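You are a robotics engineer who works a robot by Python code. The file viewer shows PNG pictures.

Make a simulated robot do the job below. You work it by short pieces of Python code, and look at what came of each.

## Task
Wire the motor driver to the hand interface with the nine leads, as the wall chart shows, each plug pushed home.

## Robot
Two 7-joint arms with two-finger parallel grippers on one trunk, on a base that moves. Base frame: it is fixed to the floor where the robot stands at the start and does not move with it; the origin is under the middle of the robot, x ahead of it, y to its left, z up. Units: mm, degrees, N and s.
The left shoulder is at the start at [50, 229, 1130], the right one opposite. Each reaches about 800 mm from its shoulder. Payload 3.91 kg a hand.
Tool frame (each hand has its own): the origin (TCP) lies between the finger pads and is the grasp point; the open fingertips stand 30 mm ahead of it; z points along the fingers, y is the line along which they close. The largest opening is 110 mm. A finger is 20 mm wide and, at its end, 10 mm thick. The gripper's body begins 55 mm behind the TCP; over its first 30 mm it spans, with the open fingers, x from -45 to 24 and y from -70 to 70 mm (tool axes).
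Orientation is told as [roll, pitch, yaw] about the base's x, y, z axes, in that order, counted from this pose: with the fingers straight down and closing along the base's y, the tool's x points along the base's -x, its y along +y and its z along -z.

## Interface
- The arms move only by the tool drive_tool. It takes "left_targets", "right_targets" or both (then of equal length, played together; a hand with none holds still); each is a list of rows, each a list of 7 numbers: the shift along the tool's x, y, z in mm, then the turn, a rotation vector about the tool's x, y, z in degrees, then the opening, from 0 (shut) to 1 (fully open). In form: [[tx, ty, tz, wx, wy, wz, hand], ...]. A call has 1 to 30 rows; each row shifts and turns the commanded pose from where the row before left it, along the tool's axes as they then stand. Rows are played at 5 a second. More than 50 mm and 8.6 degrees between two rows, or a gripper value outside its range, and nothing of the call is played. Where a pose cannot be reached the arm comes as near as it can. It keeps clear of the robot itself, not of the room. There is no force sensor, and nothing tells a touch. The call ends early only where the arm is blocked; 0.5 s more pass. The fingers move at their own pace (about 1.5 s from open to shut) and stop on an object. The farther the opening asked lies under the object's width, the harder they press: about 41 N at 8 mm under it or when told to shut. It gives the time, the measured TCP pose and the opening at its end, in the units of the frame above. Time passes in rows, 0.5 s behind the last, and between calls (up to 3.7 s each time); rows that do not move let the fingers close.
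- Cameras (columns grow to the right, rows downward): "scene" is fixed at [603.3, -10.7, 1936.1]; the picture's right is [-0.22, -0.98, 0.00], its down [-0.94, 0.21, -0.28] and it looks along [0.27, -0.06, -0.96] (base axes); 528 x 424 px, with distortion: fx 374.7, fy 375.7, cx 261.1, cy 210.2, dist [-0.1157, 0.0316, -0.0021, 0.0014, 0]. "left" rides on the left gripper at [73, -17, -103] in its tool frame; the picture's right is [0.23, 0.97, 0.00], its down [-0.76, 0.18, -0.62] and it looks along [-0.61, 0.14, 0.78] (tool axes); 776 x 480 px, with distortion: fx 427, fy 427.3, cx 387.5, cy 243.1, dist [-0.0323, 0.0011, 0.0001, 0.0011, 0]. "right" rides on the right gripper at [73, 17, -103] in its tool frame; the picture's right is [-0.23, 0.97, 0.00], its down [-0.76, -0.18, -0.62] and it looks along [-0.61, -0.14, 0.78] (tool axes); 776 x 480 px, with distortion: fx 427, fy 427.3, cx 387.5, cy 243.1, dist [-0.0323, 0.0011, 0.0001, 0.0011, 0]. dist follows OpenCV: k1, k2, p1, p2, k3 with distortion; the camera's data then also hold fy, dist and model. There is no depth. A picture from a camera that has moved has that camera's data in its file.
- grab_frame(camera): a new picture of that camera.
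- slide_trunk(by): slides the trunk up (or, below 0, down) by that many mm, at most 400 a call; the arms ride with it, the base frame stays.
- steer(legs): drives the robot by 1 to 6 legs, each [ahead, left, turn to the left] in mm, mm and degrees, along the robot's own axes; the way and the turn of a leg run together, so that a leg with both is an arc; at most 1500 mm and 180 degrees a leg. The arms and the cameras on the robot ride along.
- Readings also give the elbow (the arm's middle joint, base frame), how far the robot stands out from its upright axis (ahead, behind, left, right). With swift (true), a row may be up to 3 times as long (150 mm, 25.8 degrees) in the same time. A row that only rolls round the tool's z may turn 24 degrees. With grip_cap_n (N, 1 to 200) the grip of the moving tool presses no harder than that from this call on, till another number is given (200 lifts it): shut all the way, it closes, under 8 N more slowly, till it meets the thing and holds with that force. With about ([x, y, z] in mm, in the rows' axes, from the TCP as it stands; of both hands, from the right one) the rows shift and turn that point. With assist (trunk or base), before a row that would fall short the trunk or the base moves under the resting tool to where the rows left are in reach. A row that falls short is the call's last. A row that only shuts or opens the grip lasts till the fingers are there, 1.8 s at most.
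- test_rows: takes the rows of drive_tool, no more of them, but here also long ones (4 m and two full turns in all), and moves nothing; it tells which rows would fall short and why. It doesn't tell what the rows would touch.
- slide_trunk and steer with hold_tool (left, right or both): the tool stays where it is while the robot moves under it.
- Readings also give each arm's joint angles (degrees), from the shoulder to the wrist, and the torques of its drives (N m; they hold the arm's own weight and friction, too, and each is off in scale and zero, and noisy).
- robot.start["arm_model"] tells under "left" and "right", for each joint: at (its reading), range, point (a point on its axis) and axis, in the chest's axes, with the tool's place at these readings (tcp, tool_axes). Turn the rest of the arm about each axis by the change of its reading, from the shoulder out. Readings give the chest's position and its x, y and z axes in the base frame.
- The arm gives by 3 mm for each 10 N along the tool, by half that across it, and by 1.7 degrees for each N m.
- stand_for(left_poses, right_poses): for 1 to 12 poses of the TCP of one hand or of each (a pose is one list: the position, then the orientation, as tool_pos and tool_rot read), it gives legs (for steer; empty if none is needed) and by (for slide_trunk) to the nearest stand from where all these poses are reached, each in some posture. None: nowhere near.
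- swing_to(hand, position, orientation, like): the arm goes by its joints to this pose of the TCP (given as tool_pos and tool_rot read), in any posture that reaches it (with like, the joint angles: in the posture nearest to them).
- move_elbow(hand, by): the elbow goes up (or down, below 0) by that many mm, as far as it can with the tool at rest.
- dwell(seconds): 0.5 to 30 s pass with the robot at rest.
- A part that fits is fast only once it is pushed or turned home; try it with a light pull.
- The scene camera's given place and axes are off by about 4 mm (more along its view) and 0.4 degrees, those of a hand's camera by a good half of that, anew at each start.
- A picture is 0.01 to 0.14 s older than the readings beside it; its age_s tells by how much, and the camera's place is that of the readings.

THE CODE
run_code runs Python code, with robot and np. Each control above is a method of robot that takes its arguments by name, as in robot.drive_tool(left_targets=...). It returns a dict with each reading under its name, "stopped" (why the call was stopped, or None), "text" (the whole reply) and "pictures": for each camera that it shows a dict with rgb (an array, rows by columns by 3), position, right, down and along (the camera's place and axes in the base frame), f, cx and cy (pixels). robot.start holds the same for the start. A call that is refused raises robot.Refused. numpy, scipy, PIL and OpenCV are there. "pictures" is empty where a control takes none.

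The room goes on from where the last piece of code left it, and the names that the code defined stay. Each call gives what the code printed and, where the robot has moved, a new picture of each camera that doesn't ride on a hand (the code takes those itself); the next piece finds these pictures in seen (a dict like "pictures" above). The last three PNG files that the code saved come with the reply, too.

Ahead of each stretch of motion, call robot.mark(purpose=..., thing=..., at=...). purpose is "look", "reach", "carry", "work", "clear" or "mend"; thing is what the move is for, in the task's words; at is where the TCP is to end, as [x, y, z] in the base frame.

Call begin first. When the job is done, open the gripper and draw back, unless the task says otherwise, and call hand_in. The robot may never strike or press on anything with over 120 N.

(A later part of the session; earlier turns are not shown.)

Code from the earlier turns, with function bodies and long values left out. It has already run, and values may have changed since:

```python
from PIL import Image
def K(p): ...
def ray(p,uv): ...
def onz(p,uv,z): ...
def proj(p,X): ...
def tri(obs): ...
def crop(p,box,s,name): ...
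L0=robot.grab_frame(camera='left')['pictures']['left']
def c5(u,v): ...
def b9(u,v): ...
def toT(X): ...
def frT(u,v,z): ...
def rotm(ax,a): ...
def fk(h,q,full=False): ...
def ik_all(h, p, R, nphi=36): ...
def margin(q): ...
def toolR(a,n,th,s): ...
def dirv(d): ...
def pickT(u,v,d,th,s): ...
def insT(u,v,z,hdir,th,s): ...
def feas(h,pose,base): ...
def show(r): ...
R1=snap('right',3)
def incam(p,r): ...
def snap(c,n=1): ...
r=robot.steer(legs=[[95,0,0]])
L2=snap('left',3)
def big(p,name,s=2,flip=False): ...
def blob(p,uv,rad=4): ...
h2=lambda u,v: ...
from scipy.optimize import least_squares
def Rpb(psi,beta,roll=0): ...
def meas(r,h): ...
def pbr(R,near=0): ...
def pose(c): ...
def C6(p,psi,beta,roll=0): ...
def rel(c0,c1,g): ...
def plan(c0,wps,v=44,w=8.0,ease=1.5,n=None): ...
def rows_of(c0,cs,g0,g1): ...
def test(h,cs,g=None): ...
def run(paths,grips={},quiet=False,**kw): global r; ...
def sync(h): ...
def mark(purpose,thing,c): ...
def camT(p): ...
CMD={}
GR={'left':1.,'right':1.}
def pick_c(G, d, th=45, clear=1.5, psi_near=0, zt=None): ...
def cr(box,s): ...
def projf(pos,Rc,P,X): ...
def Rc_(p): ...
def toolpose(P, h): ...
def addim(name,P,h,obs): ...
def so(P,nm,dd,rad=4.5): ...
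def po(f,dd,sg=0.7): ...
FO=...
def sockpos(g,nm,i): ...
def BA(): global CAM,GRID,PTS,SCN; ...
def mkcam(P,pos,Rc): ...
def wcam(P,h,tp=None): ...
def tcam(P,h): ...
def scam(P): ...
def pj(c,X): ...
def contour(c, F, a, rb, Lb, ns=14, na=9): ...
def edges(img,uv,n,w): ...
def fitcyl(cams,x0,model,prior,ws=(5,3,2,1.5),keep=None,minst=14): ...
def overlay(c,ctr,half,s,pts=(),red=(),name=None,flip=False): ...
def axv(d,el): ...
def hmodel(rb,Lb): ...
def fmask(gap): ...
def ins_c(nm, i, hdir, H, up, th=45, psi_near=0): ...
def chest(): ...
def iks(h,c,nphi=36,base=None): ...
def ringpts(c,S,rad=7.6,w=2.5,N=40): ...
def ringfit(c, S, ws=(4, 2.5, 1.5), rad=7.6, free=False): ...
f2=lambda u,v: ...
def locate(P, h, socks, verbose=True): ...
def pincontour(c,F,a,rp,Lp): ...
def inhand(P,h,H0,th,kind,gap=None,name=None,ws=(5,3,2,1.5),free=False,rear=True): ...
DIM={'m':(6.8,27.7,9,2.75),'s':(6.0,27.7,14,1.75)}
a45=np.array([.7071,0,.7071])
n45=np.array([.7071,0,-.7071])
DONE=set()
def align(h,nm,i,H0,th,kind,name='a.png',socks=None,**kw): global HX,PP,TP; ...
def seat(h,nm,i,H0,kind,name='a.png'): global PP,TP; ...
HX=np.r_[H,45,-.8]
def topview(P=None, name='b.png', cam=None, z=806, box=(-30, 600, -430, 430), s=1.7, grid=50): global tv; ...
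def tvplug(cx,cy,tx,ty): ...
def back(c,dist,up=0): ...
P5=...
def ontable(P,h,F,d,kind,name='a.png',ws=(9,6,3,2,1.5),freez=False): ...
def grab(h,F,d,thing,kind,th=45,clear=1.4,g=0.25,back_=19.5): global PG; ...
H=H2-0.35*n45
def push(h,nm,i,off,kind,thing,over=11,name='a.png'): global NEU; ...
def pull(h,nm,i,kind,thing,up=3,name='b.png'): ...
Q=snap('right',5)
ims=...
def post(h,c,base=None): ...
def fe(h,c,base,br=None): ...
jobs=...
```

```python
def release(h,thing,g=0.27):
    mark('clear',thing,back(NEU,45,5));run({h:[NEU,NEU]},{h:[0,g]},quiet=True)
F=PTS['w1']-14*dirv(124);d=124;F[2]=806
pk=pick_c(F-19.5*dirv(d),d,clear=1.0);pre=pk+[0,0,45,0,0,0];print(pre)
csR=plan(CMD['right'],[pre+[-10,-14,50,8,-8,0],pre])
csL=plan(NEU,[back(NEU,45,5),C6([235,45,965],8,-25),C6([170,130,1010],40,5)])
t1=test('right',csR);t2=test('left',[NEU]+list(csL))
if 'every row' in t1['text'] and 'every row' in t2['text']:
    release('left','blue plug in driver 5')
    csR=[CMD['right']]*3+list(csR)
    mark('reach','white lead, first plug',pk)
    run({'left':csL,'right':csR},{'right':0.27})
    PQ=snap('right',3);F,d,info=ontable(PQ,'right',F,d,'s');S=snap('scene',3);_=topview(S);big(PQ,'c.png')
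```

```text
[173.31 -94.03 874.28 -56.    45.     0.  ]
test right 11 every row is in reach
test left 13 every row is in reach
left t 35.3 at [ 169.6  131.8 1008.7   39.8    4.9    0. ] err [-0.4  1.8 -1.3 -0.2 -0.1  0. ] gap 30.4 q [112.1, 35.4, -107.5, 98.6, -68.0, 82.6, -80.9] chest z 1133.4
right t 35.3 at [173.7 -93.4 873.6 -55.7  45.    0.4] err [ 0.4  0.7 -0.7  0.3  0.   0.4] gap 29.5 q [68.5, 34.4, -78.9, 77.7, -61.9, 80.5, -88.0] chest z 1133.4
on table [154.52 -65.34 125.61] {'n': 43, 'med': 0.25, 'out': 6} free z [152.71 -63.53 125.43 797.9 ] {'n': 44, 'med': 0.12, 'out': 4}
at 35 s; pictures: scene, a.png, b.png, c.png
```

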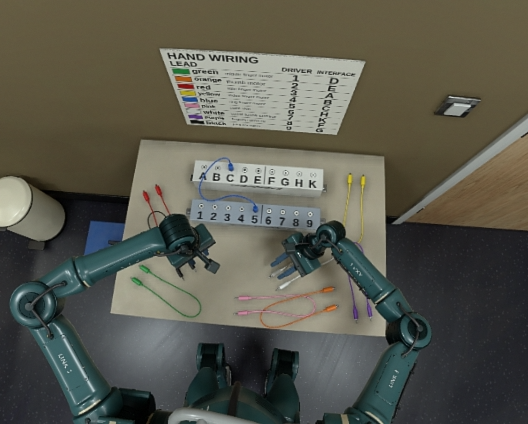

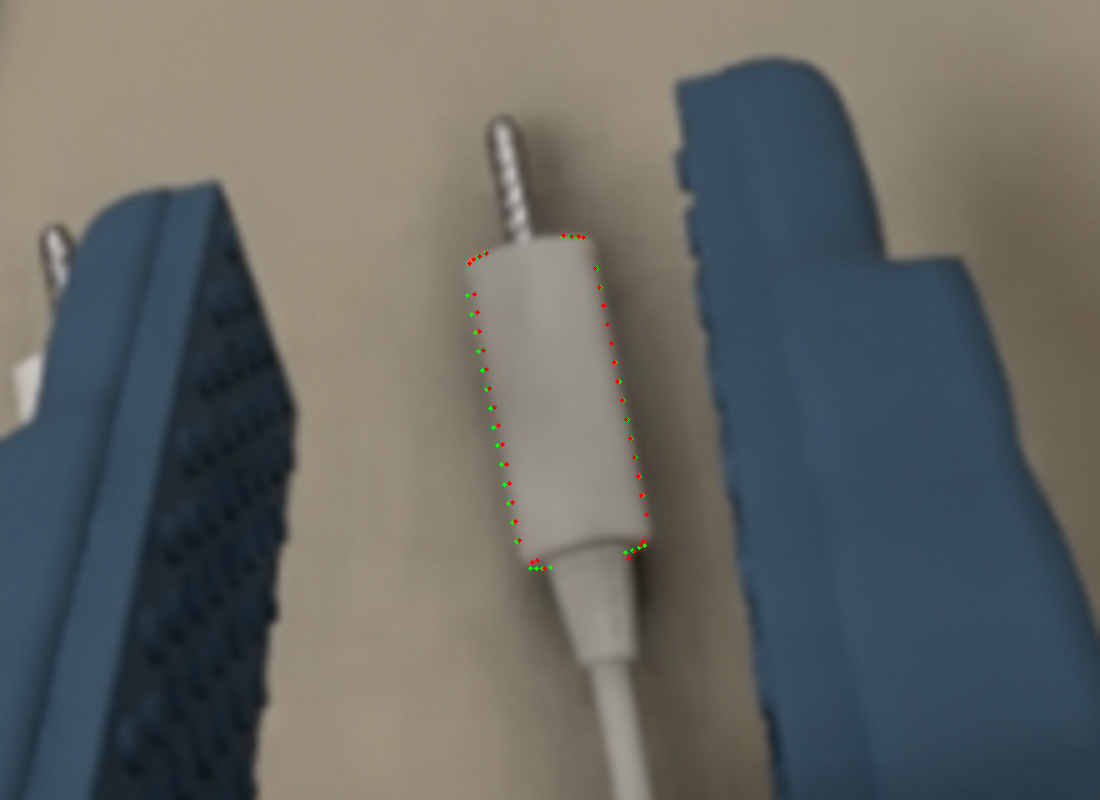

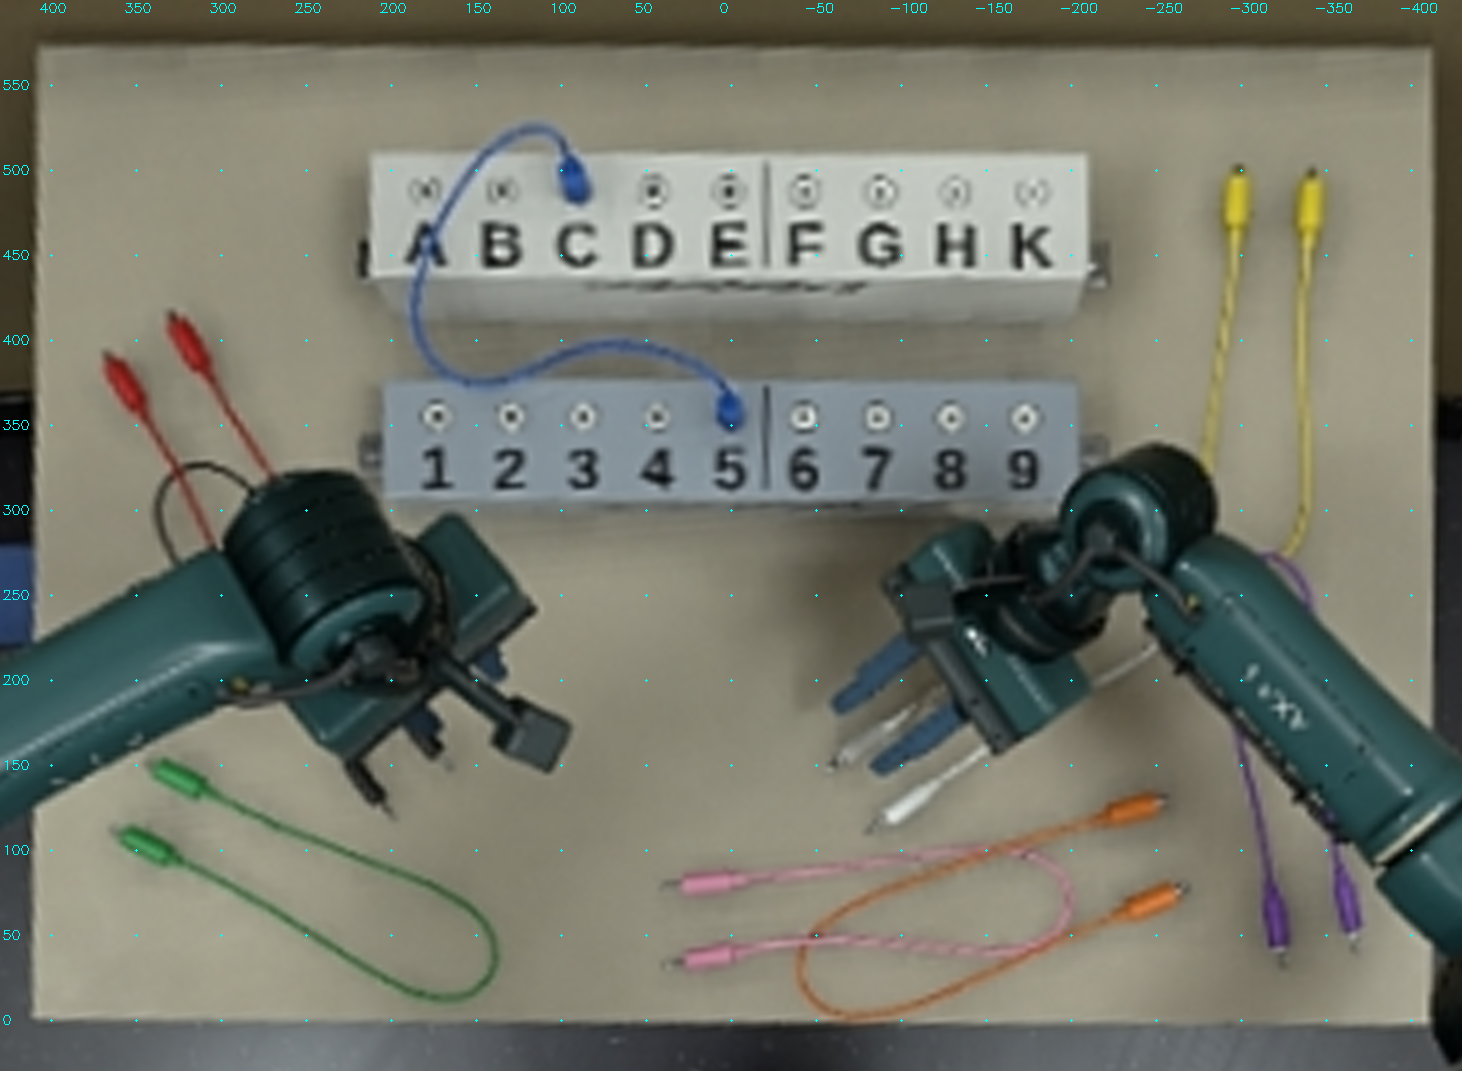

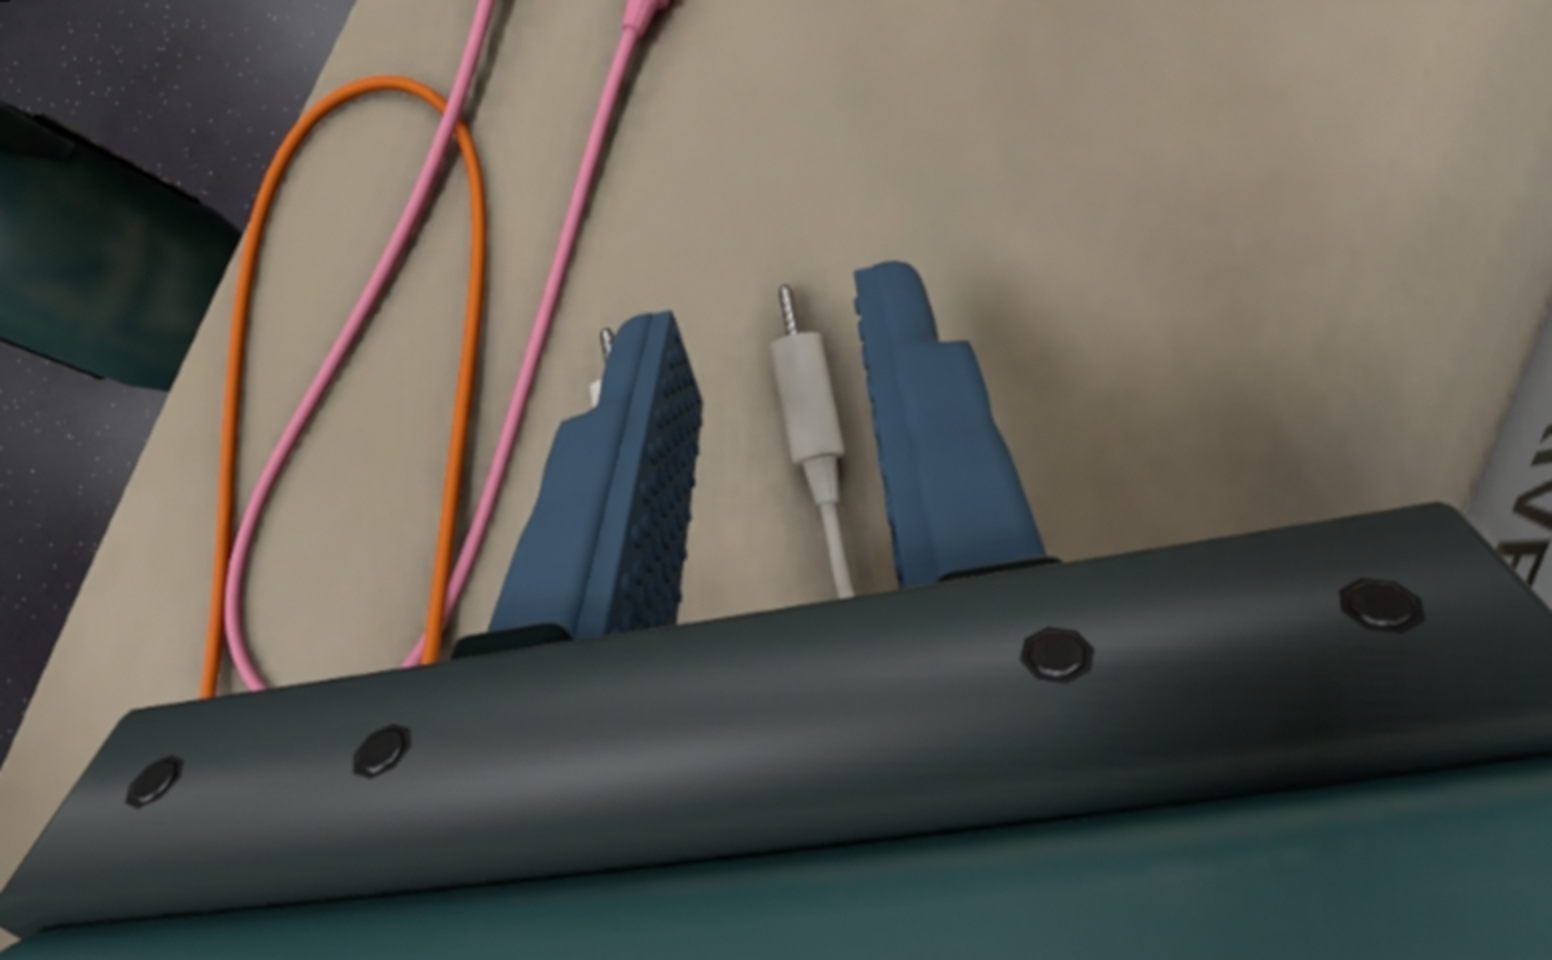

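```python
b0=pj(wcam(PQ,'right'),F-14*dirv(d))[0];fx=cr((int(b0[0]-110),int(b0[1]-80)),5)
addim('PQ',PQ,'right',po(fx,dict(w1=(500,116),w2=(53,226)),.5))
addim('P5',P5,'left',po(h2,dict(w1=(753,116),p1=(1189,264),p2=(1294,161)),.5))
FO+=[('right',29.5,1,-1,fx(217,181)),('right',29.5,-1,-1,fx(296,408)),('right',29.5,1,1,fx(676,83))]
BA()
DIM['s']=(5.85,27.7,14.2,1.75)
F,d,info=ontable(PQ,'right',F,d,'s',ws=(3,2,1.5))
H=grab('right',F,d,'white lead, first plug','s',clear=1.0,g=0.23)
```

```text
L0 rms 0.34 max 1.09 pose [ 0.22  0.57  0.1   0.06 -0.02  0.  ]
R0 rms 0.29 max 0.52 pose [ 0.15  0.14  0.17  0.01 -0.02  0.  ]
L1 rms 0.15 max 0.58 pose [-0.34  0.28 -0.08  0.02  0.03  0.01]
L2 rms 0.07 max 0.27 pose [ 0.27 -0.25 -0.17 -0.05 -0.01  0.03]
R1 rms 0.27 max 0.51 pose [ 0.05 -0.03  0.01 -0.01 -0.    0.  ]
R2 rms 0.2 max 0.39 pose [-0.42 -0.23 -0.06 -0.02  0.03  0.02]
P1 rms 0.19 max 0.44 pose [ 0.39 -0.02  0.3   0.   -0.01 -0.  ]
S0 rms 0.06 max 0.16 pose [-0.71 -0.65  6.52 -0.01 -0.01 -0.19]
P3 rms 0.06 max 0.13 pose [ 0.05  0.1  -0.46  0.06  0.   -0.  ]
P2 rms 0.29 max 0.51 pose [ 0.24 -0.36 -0.4  -0.01 -0.02  0.01]
P4 rms 0.06 max 0.17 pose [-0.24 -0.52  0.62  0.02 -0.   -0.01]
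P6 rms 0.05 max 0.12 pose [-0.42  0.56 -0.13 -0.05  0.01 -0.01]
PQ rms 0.08 max 0.13 pose [-0.04 -0.3  -0.03 -0.01  0.    0.  ]
P5 rms 0.18 max 0.25 pose [0.06 0.14 0.11 0.01 0.01 0.01]
cam [ 0.18 -0.87 -1.62 -0.08 -0.02  0.05 -2.06  0.01  0.51 -0.13 -0.08 -0.01] 
 sd [0.26 0.18 0.36 0.08 0.06 0.04 0.36 0.28 0.45 0.12 0.09 0.08]
grid [345.46  -0.9   -0.18 840.01 460.35  -1.23  -0.21 875.17  41.96] sd [0.38 0.27 0.06 0.5  0.47 0.31 0.07 0.45 0.07]
finger [ 1.09  9.61 29.78]
{'b1': array([219.88, -21.83, 808.05]), 'b2': array([172.4 , -26.66, 807.97]), 'o1': array([ 129.81, -258.16,  806.58]), 'o2': array([  78.91, -268.87,  805.99]), 'p1': array([ 78.84,  42.29, 806.17]), 'p2': array([ 32.09,  40.55, 805.33]), 'u1': array([  31.25, -324.73,  805.85]), 'u2': array([  39.91, -368.93,  806.31]), 'w1': array([146.71, -54.46, 806.19]), 'w2': array([110.77, -80.03, 805.98])} [0.41 0.33 0.6 ]
on table [154.73 -65.27 125.41] {'n': 43, 'med': 0.12, 'out': 2} free z [154.26 -64.85 125.42 803.85] {'n': 42, 'med': 0.1, 'out': 2}
right t 37.2 at [175.3 -92.4 831.  -54.5  45.1   0.4] err [1.1 0.3 1.7 0.1 0.1 0.4] gap 10.4 q [64.9, 31.4, -79.9, 71.9, -63.5, 79.7, -93.9] chest z 1133.4
H0 [ 7.07  0.   40.81] a,n 33.861765871862865 -23.85767611197637
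in hand [ 6.24 -1.25 39.98 45.    0.11] shift [-1.18 -1.25  0.11] free depth [-0.26 -1.32 -0.95 -1.8 ] n 29 med 0.76
at 37 s; pictures: scene, a.png, b.png
```

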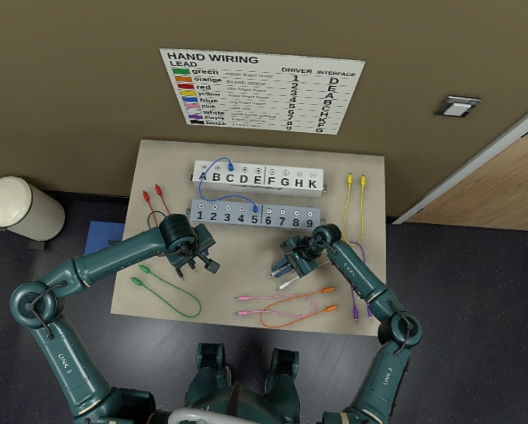

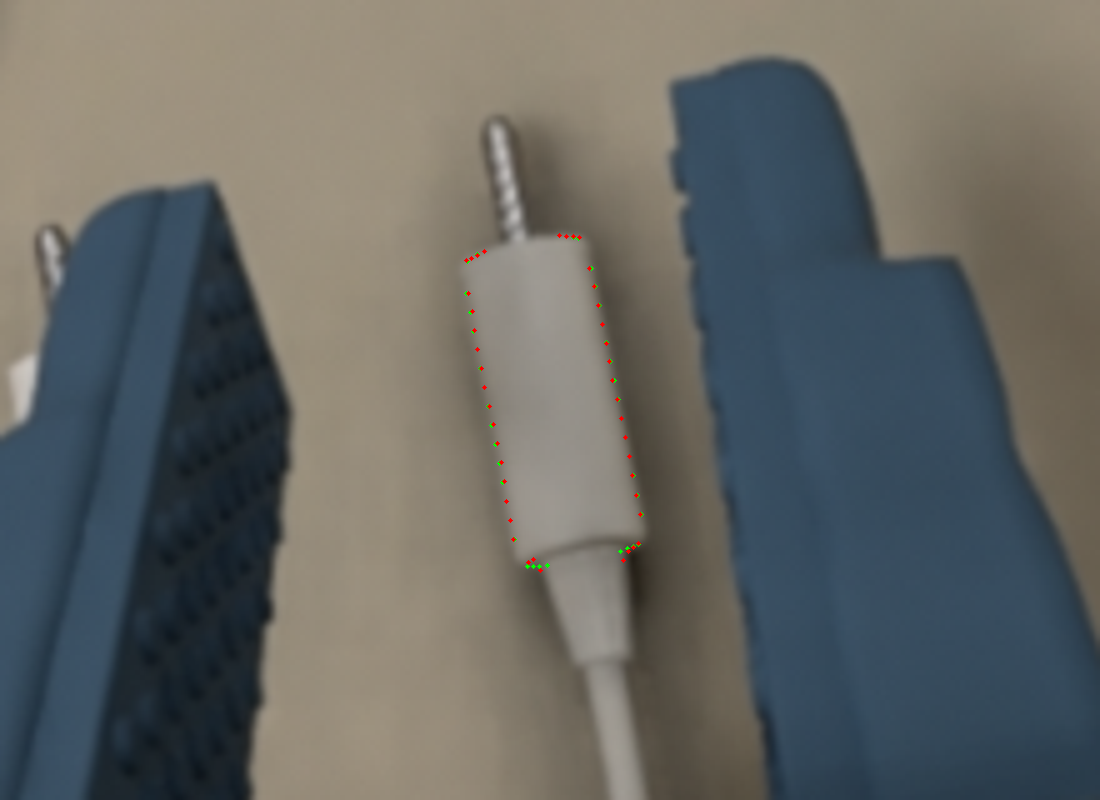

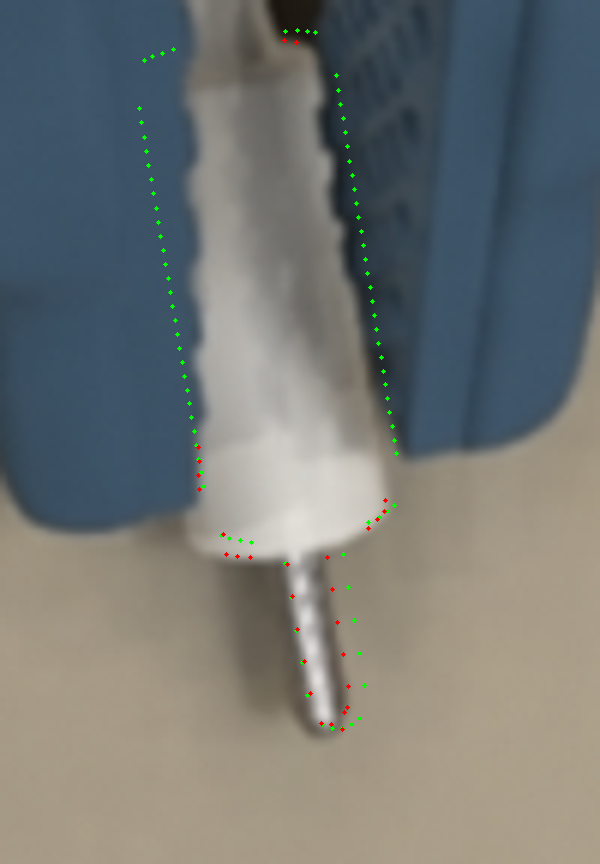

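```python
lib9=r'''
def fmask(gap):
    def keep(c,X,kd):
        ok=np.ones(len(X),bool);o=c['position']
        for sy in(-1,1):
            near=sy*o[1]>gap/2;m=2.6 if near else .5
            for y in ((gap/2-.8,gap/2+.5,gap/2+4) if near else (gap/2-.2,)):
                t=(sy*y-o[1])/(X[:,1]-o[1]);Q=o+t[:,None]*(X-o)
                ok&=~((np.abs(Q[:,0])<10+m)&(Q[:,2]<30+m)&(t<(1.09 if near else 1.02))&(t>0))
        return ok
    return keep
def inhand(P,h,H0,th,kind,gap=None,name=None,ws=(3,2,1.5),pin=.5,yaw0=0):
    rb,Lb,Lp,rp=DIM[kind];ct=tcam(P,h);md=hmodel(rb,Lb);gap=gap or P['r'][h+'_finger_gap'];keep=fmask(gap)
    a0=np.array([np.sin(np.radians(th)),0,np.cos(np.radians(th))]);n0=np.array([a0[2],0,-a0[0]])
    def full(z): return np.r_[H0+z[0]*a0+[0,z[1],0]+(z[3]*n0 if len(z)>3 else 0),th,z[2]]
    def con(z):
        F_,a_,_,_=md(full(z));u1,n1,kd,X=contour(ct,F_,a_,rb,Lb,ns=28,na=13);u2,n2,X2=pincontour(ct,F_,a_,rp,Lp)
        return np.r_[u1,u2],np.r_[n1,n2],np.r_[kd,np.full(len(u2),2)],np.r_[X,X2]
    z=np.array([0,0,yaw0],float)
    for it,w in enumerate(list(ws)+[1.5,1.5]):
        if it==len(ws): z3=z.copy();e3=(e,ok);z=np.r_[z,0]
        uv,n,kd,X=con(z);e,st=edges(ct['rgb'],uv,n,w);ok=(st>9)&keep(ct,X,kd)
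        if it<len(ws): ok&=kd!=-1
        if not pin: ok&=kd!=2
        wt=np.where(kd==2,pin,1)*ok
        def f(z):
            d=((con(z)[0]-e)*n).sum(1)*wt/.3;fs=max(1,w-.5);d=np.sign(d)*fs*np.sqrt(np.log1p((d/fs)**2))
            return np.r_[d,z[0]/1.,z[1]/.5,z[2]/.8,z[3:]/3]
        z=least_squares(f,z).x
    x=full(z3);rs=((con(z3)[0]-e3[0])*con(z3)[1]).sum(1)[e3[1]]
    im=overlay(ct,pj(ct,x[:3]-4*md(x)[1])[0],(50,72),6,con(z3)[0],e[ok],name,flip=True)
    print('in hand',x,'shift',z3,'free depth',z,'n',len(rs),'med',np.median(np.abs(rs)).round(2));return x,im
def grab(h,F,d,thing,kind,th=45,clear=1.2,g=0.25,back_=19.5):
    global PG
    pk=pick_c(F-back_*dirv(d),d,th=th,clear=clear,psi_near=CMD[h][3])
    mark('reach',thing,pk);c0=CMD[h];mid=pk+[0,0,min(14,(c0[2]-pk[2])*.5),0,0,0]
    cs=plan(c0,[mid,pk],v=25)
    run({h:list(cs)+[pk]},{h:[min(g,GR[h])]*len(cs)+[0]})
    PG=snap(h,3);p,R=toolpose(PG,h);p=(p+pk[:3])/2;H0=R.T@(F-p);H0[1]=0
    an=np.array([np.sin(np.radians(th)),0,np.cos(np.radians(th))]);nn=np.array([an[2],0,-an[0]]);print('H0',H0,'a,n',H0@an,H0@nn)
    x,im=inhand(PG,h,H0,th,kind,name='b.png',pin=0);return x[:3]
'''
exec(lib9)
H=33.9*a45-23.4*n45
x,im=inhand(PG,'right',H,45,'s',name='c.png',pin=0);H=x[:3]
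hov=ins_c('I',8,186,H,14.2+5);c0=CMD['right'];print(hov)
cs=plan(c0,[c0+[0,0,45,4,-4,0],C6([320,-150,985],-28,0),hov+[-12,-2,28,-4,4,0],hov]);t=test('right',cs)
if 'every row' in t['text'] and abs(x[1])<.7:
    mark('carry','white lead to interface K',hov)
    run({'right':list(cs)+[hov]})
    off=align('right','I',8,H,45,'s',ws=(2,1.5,1.5));S=snap('scene',3);_=topview(S)
```

```text
in hand [ 6.93 -0.11 40.02 45.   -0.33] shift [-0.71 -0.11 -0.33] free depth [-1.06 -0.   -0.24  0.86] n 21 med 0.12
[ 436.45 -171.4   927.56    6.    -45.      0.  ]
test right 16 every row is in reach
right t 40.8 at [ 434.2 -170.7  927.1    6.3  -44.8   -0. ] err [-2.2  0.7 -0.5  0.3  0.2 -0. ] gap 10.4 q [85.2, 25.2, -95.4, 62.2, -121.0, 45.2, -134.6] chest z 1133.4
rings [(('I', 5), 0.15), (('I', 6), 0.15), (('I', 7), 0.15), (('I', 8), 0.15)] corr [ 0.29  0.42  1.17 -0.09 -0.02 -0.03] sd [0.2  0.08 0.11] res 0.1
in hand [ 6.61 -0.18 39.7  45.    0.69] shift [-0.45 -0.07  0.69] free depth [-0.04 -0.06  0.19 -0.78] n 34 med 0.38
tip-socket [-2.13  1.09  6.85] face height 21.05 axis [-0.    0.01 -1.  ] tool-cmd [-1.98  0.97  1.47] [ 0.15  0.17 -0.03] torq [16.75, -0.39, 5.69, -0.09, -0.37, -0.48, 0.04]
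at 41 s; pictures: scene, c.png, a.png, b.png
```

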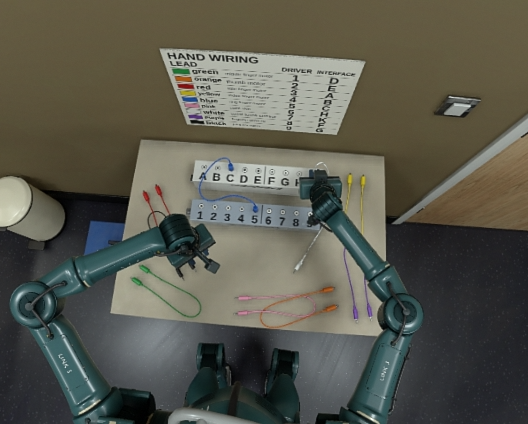

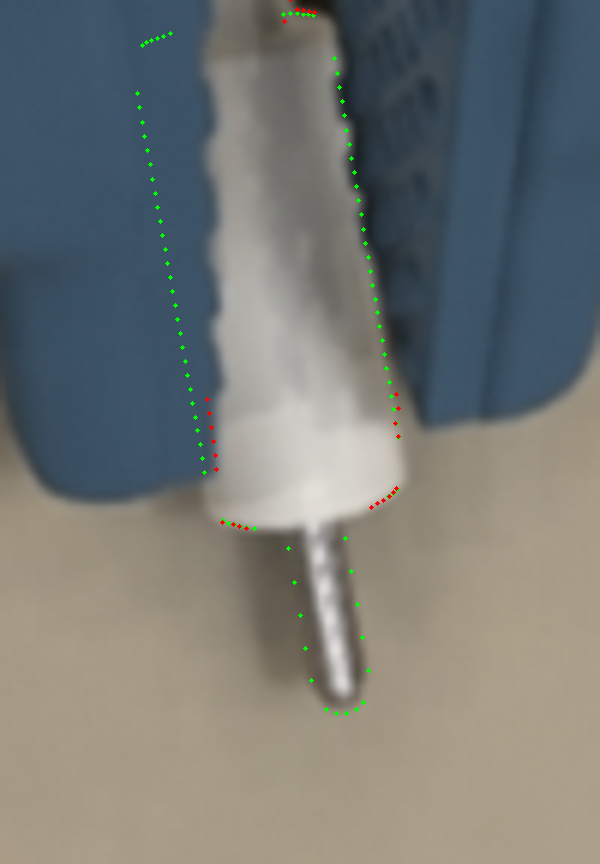

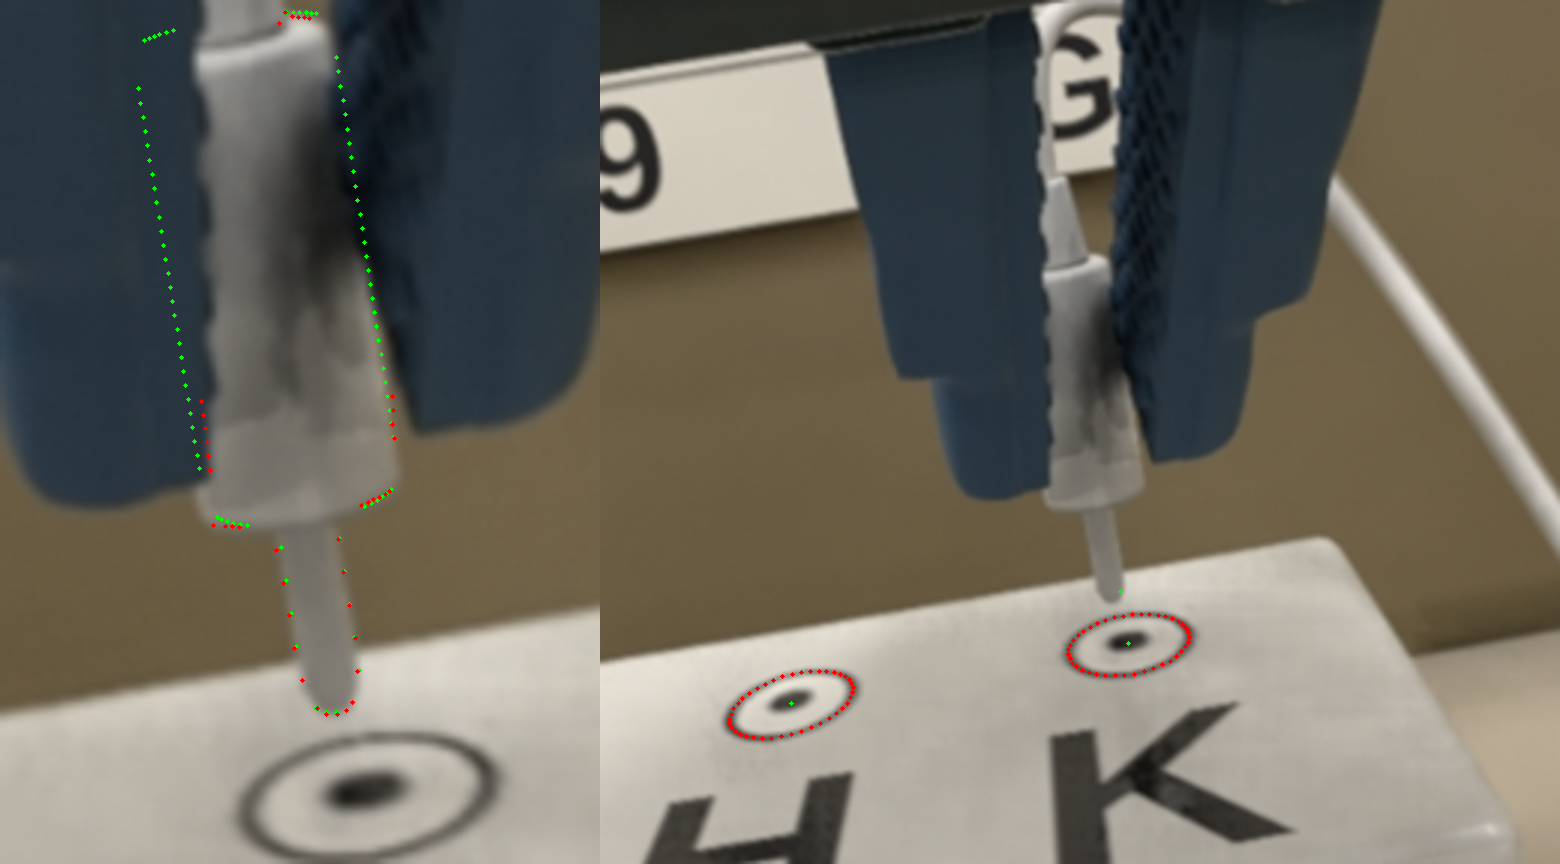

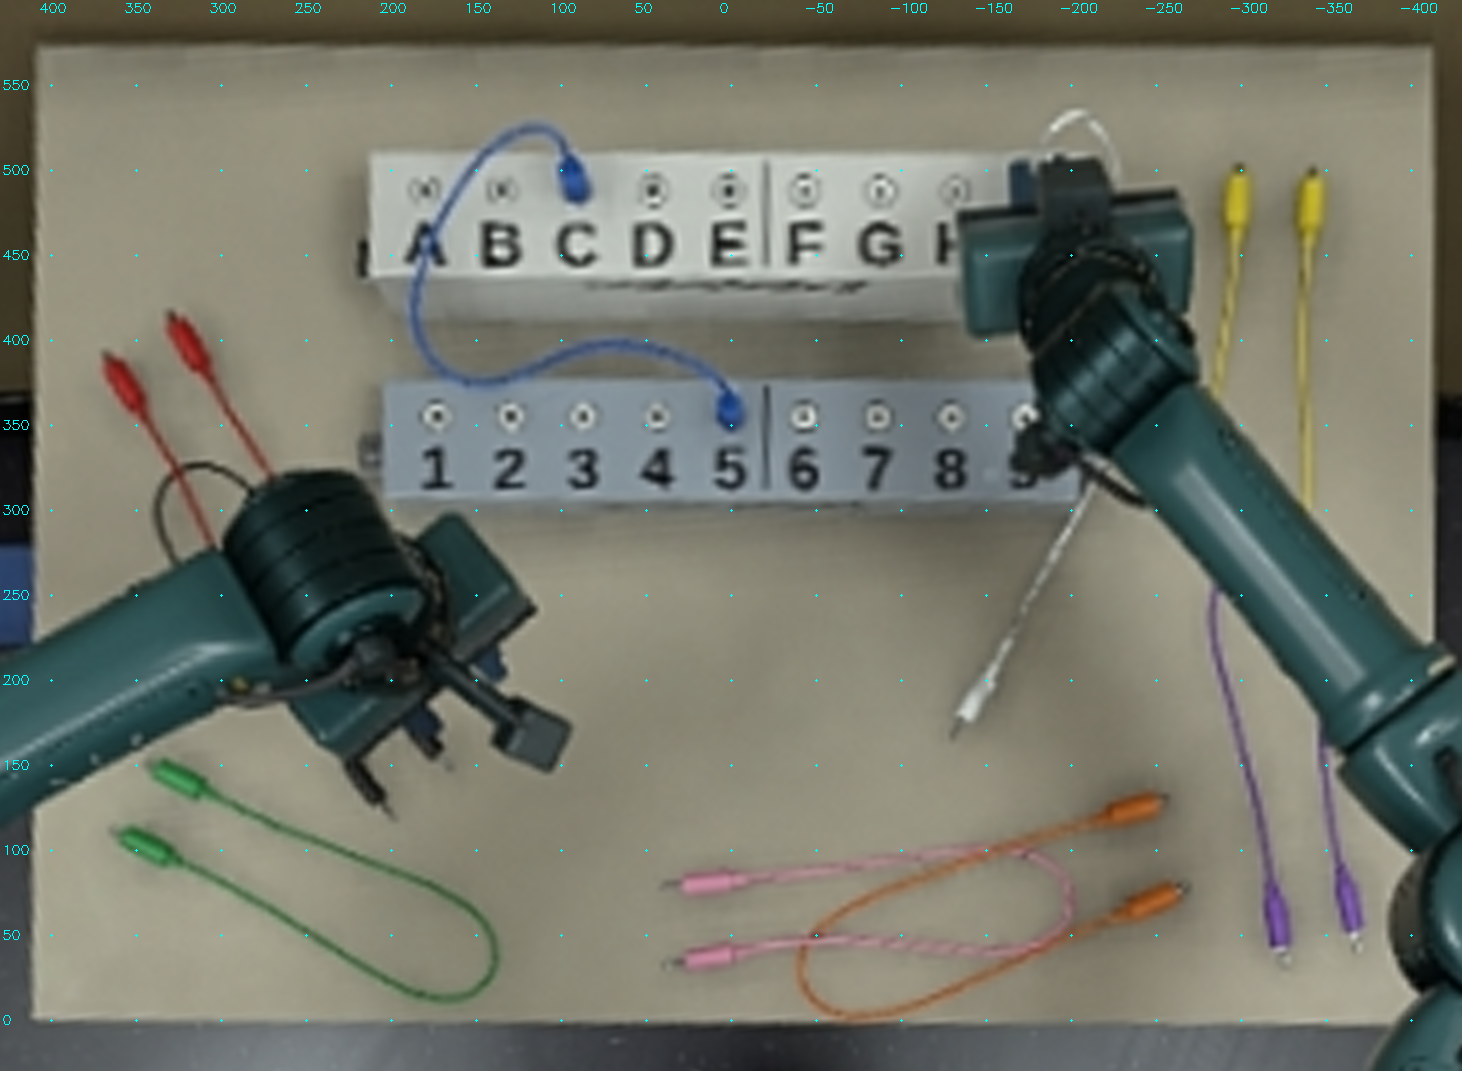

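```python
addim('Q1',PP,'right',PP['ob'])
def nudge(h,off,thing,to=2.):
    c=CMD[h]-np.r_[off[0],off[1],off[2]-to,0,0,0];mark('carry',thing,c);run({h:[c]})
H=HX[:3]
nudge('right',off,'white lead to interface K')
off=align('right','I',8,H,45,'s',ws=(2,1.5,1.5),yaw0=.6)
```

```text
right t 42.0 at [ 435.5 -172.3  924.     6.   -45.3   -0.1] err [-3.1  0.2  1.3  0.  -0.3 -0.1] gap 10.4 q [84.6, 25.1, -95.5, 61.5, -121.6, 44.2, -134.2] chest z 1133.4
rings [(('I', 5), 0.15), (('I', 6), 0.15), (('I', 7), 0.15), (('I', 8), 0.17)] corr [-0.78  0.19 -0.15 -0.01  0.02  0.03] sd [0.21 0.07 0.11] res 0.03
in hand [ 6.58 -0.22 39.67 45.    0.72] shift [-0.04 -0.04  0.72] free depth [ 0.37  0.02  0.   -0.67] n 34 med 0.41
tip-socket [-0.24 -0.71  1.73] face height 15.92 axis [ 0.    0.01 -1.  ] tool-cmd [-2.59  0.42  0.98] [ 0.04 -0.26 -0.17] torq [16.03, -1.41, 5.65, -0.7, -0.29, -0.58, -0.05]
at 42 s; pictures: scene, a.png
```

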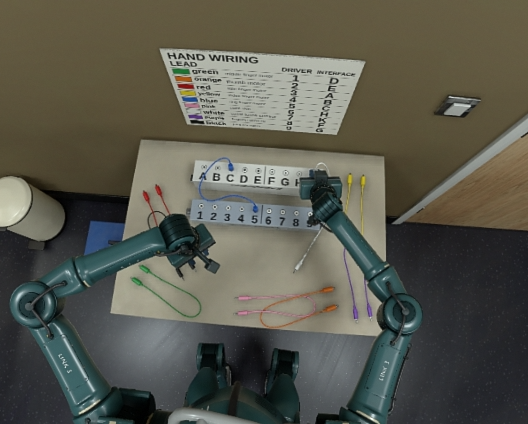

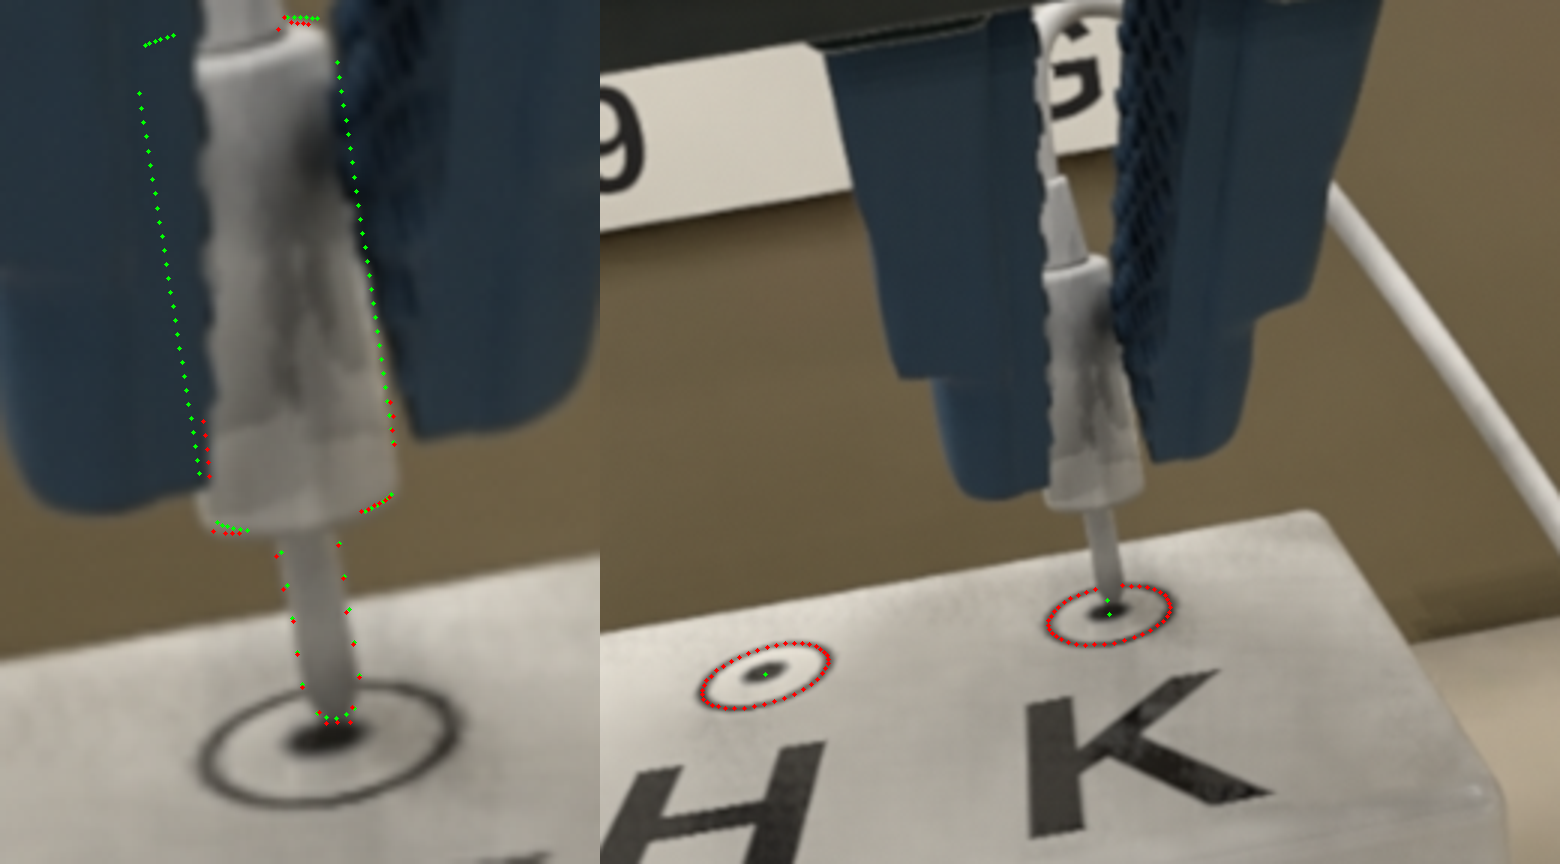

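```python
addim('Q2',PP,'right',PP['ob'])
c=CMD['right']-np.r_[off[0],off[1]*.8,.7,0,0,0]
cs=[c,c+[0,0,-3.5,0,0,0],c+[0,0,-7.5,0,0,0]];NEU=c+[0,0,-(off[2]-.7+14.2),0,0,0]
mark('work','white plug into interface K',NEU);run({'right':cs});_=seat('right','I',8,HX[:3],'s')
```

```text
right t 42.8 at [ 437.6 -171.8  920.6    6.   -45.6   -0.2] err [-1.2  0.1  6.1  0.  -0.6 -0.2] gap 10.4 q [84.2, 24.6, -95.6, 60.6, -122.1, 43.5, -134.1] chest z 1134.5
rings [(('I', 5), 0.15), (('I', 6), 0.15), (('I', 7), 0.15)] corr [-0.38  0.73  0.33 -0.04  0.    0.06] sd [0.28 0.09 0.14] res 0.04
face-socket (if no slip) [ 1.31  0.23 12.98] tool-cmd [-1.44  0.93  6.08] torq [11.82, -1.2, 3.37, 0.05, 0.1, -0.4, 0.03]
at 43 s; pictures: scene, a.png
```

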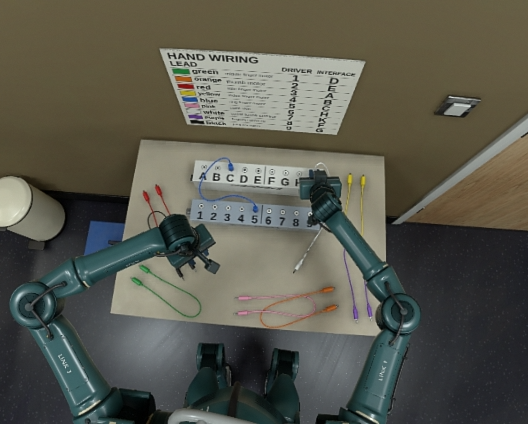

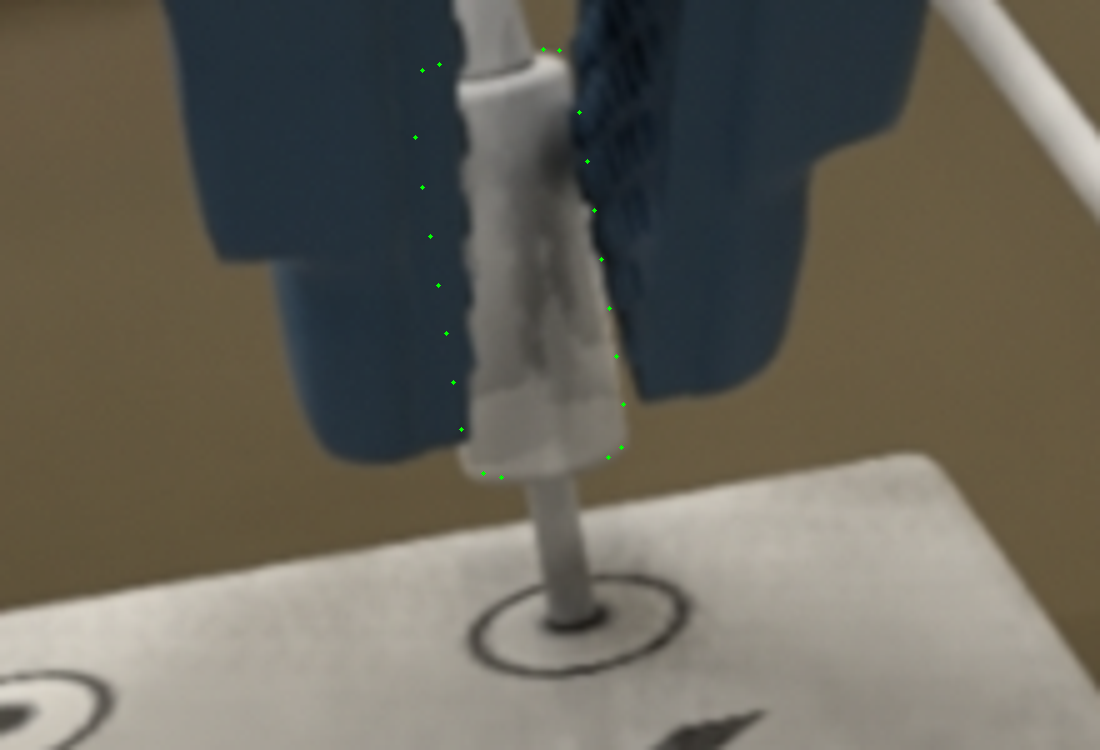

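```python
def zoompin(h,nm,i,kind,name='a.png',P=None,tp=None,x=None):
    P=P or PP;tp=tp or TP;x=HX if x is None else x;cw=wcam(P,h,tp);S_=sockpos(GRID,nm,i);rb,Lb,Lp,rp=DIM[kind]
    Fw=tp[0]+tp[1]@x[:3];aw=tp[1]@hmodel(0,0)(x)[1];ph=np.linspace(0,2*np.pi,24,endpoint=False);o=np.stack([np.cos(ph),np.sin(ph),0*ph],1)
    X=Fw+aw*((S_[2]+.35-Fw[2])/aw[2]);print('pin at surface',X-S_)
    P2_=dict(cw);P2_['rgb']=np.clip(cw['rgb'].astype(float)*1.4,0,255).astype(np.uint8)
    a=overlay(P2_,pj(cw,S_)[0],(28,24),14,flip=True);b=overlay(P2_,pj(cw,S_)[0],(28,24),14,pj(cw,X+rp*o),np.r_[pj(cw,S_+[0,0,.35]+rp*o),pj(cw,S_+7.5*o)],flip=True)
    Image.fromarray(np.hstack([a,b])).save(name)
PP=snap('right',6);zoompin('right','I',8,'s')
```

```text
pin at surface [1.44 0.36 0.35]
at 43 s; pictures: a.png
```

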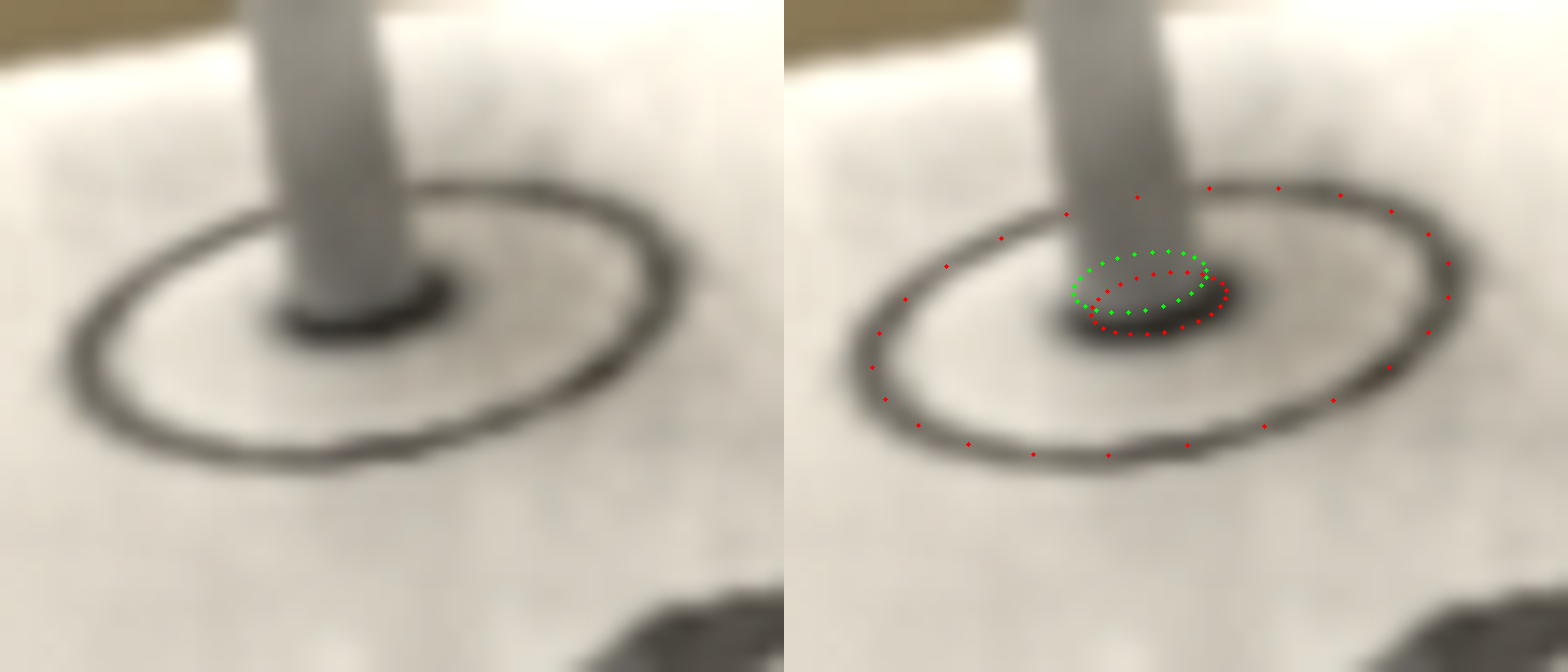

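```python
c=CMD['right']+[-1.8,-.4,3,0,0,0];NEU=NEU+[-1.8,-.4,0,0,0,0]
mark('work','white plug into interface K',NEU);run({'right':[c,c+[0,0,-2,0,0,0],c+[0,0,-5,0,0,0]]});_=seat('right','I',8,HX[:3],'s');zoompin('right','I',8,'s','b.png')
```

```text
right t 43.7 at [ 436.  -172.   918.8    5.9  -45.8    0. ] err [-1.   0.3  6.3 -0.1 -0.8  0. ] gap 10.4 q [83.9, 25.0, -95.8, 61.4, -123.0, 43.2, -133.2] chest z 1133.8
rings [(('I', 5), 0.15), (('I', 6), 0.15), (('I', 7), 0.15)] corr [-0.62  0.37 -0.82 -0.06  0.02  0.06] sd [0.29 0.08 0.14] res 0.03
face-socket (if no slip) [ 0.22 -0.01  9.6 ] tool-cmd [-0.83  1.04  4.63] torq [12.36, -0.74, 3.68, 0.55, 0.1, -0.07, 0.04]
pin at surface [0.34 0.11 0.35]
at 44 s; pictures: scene, a.png, b.png
```

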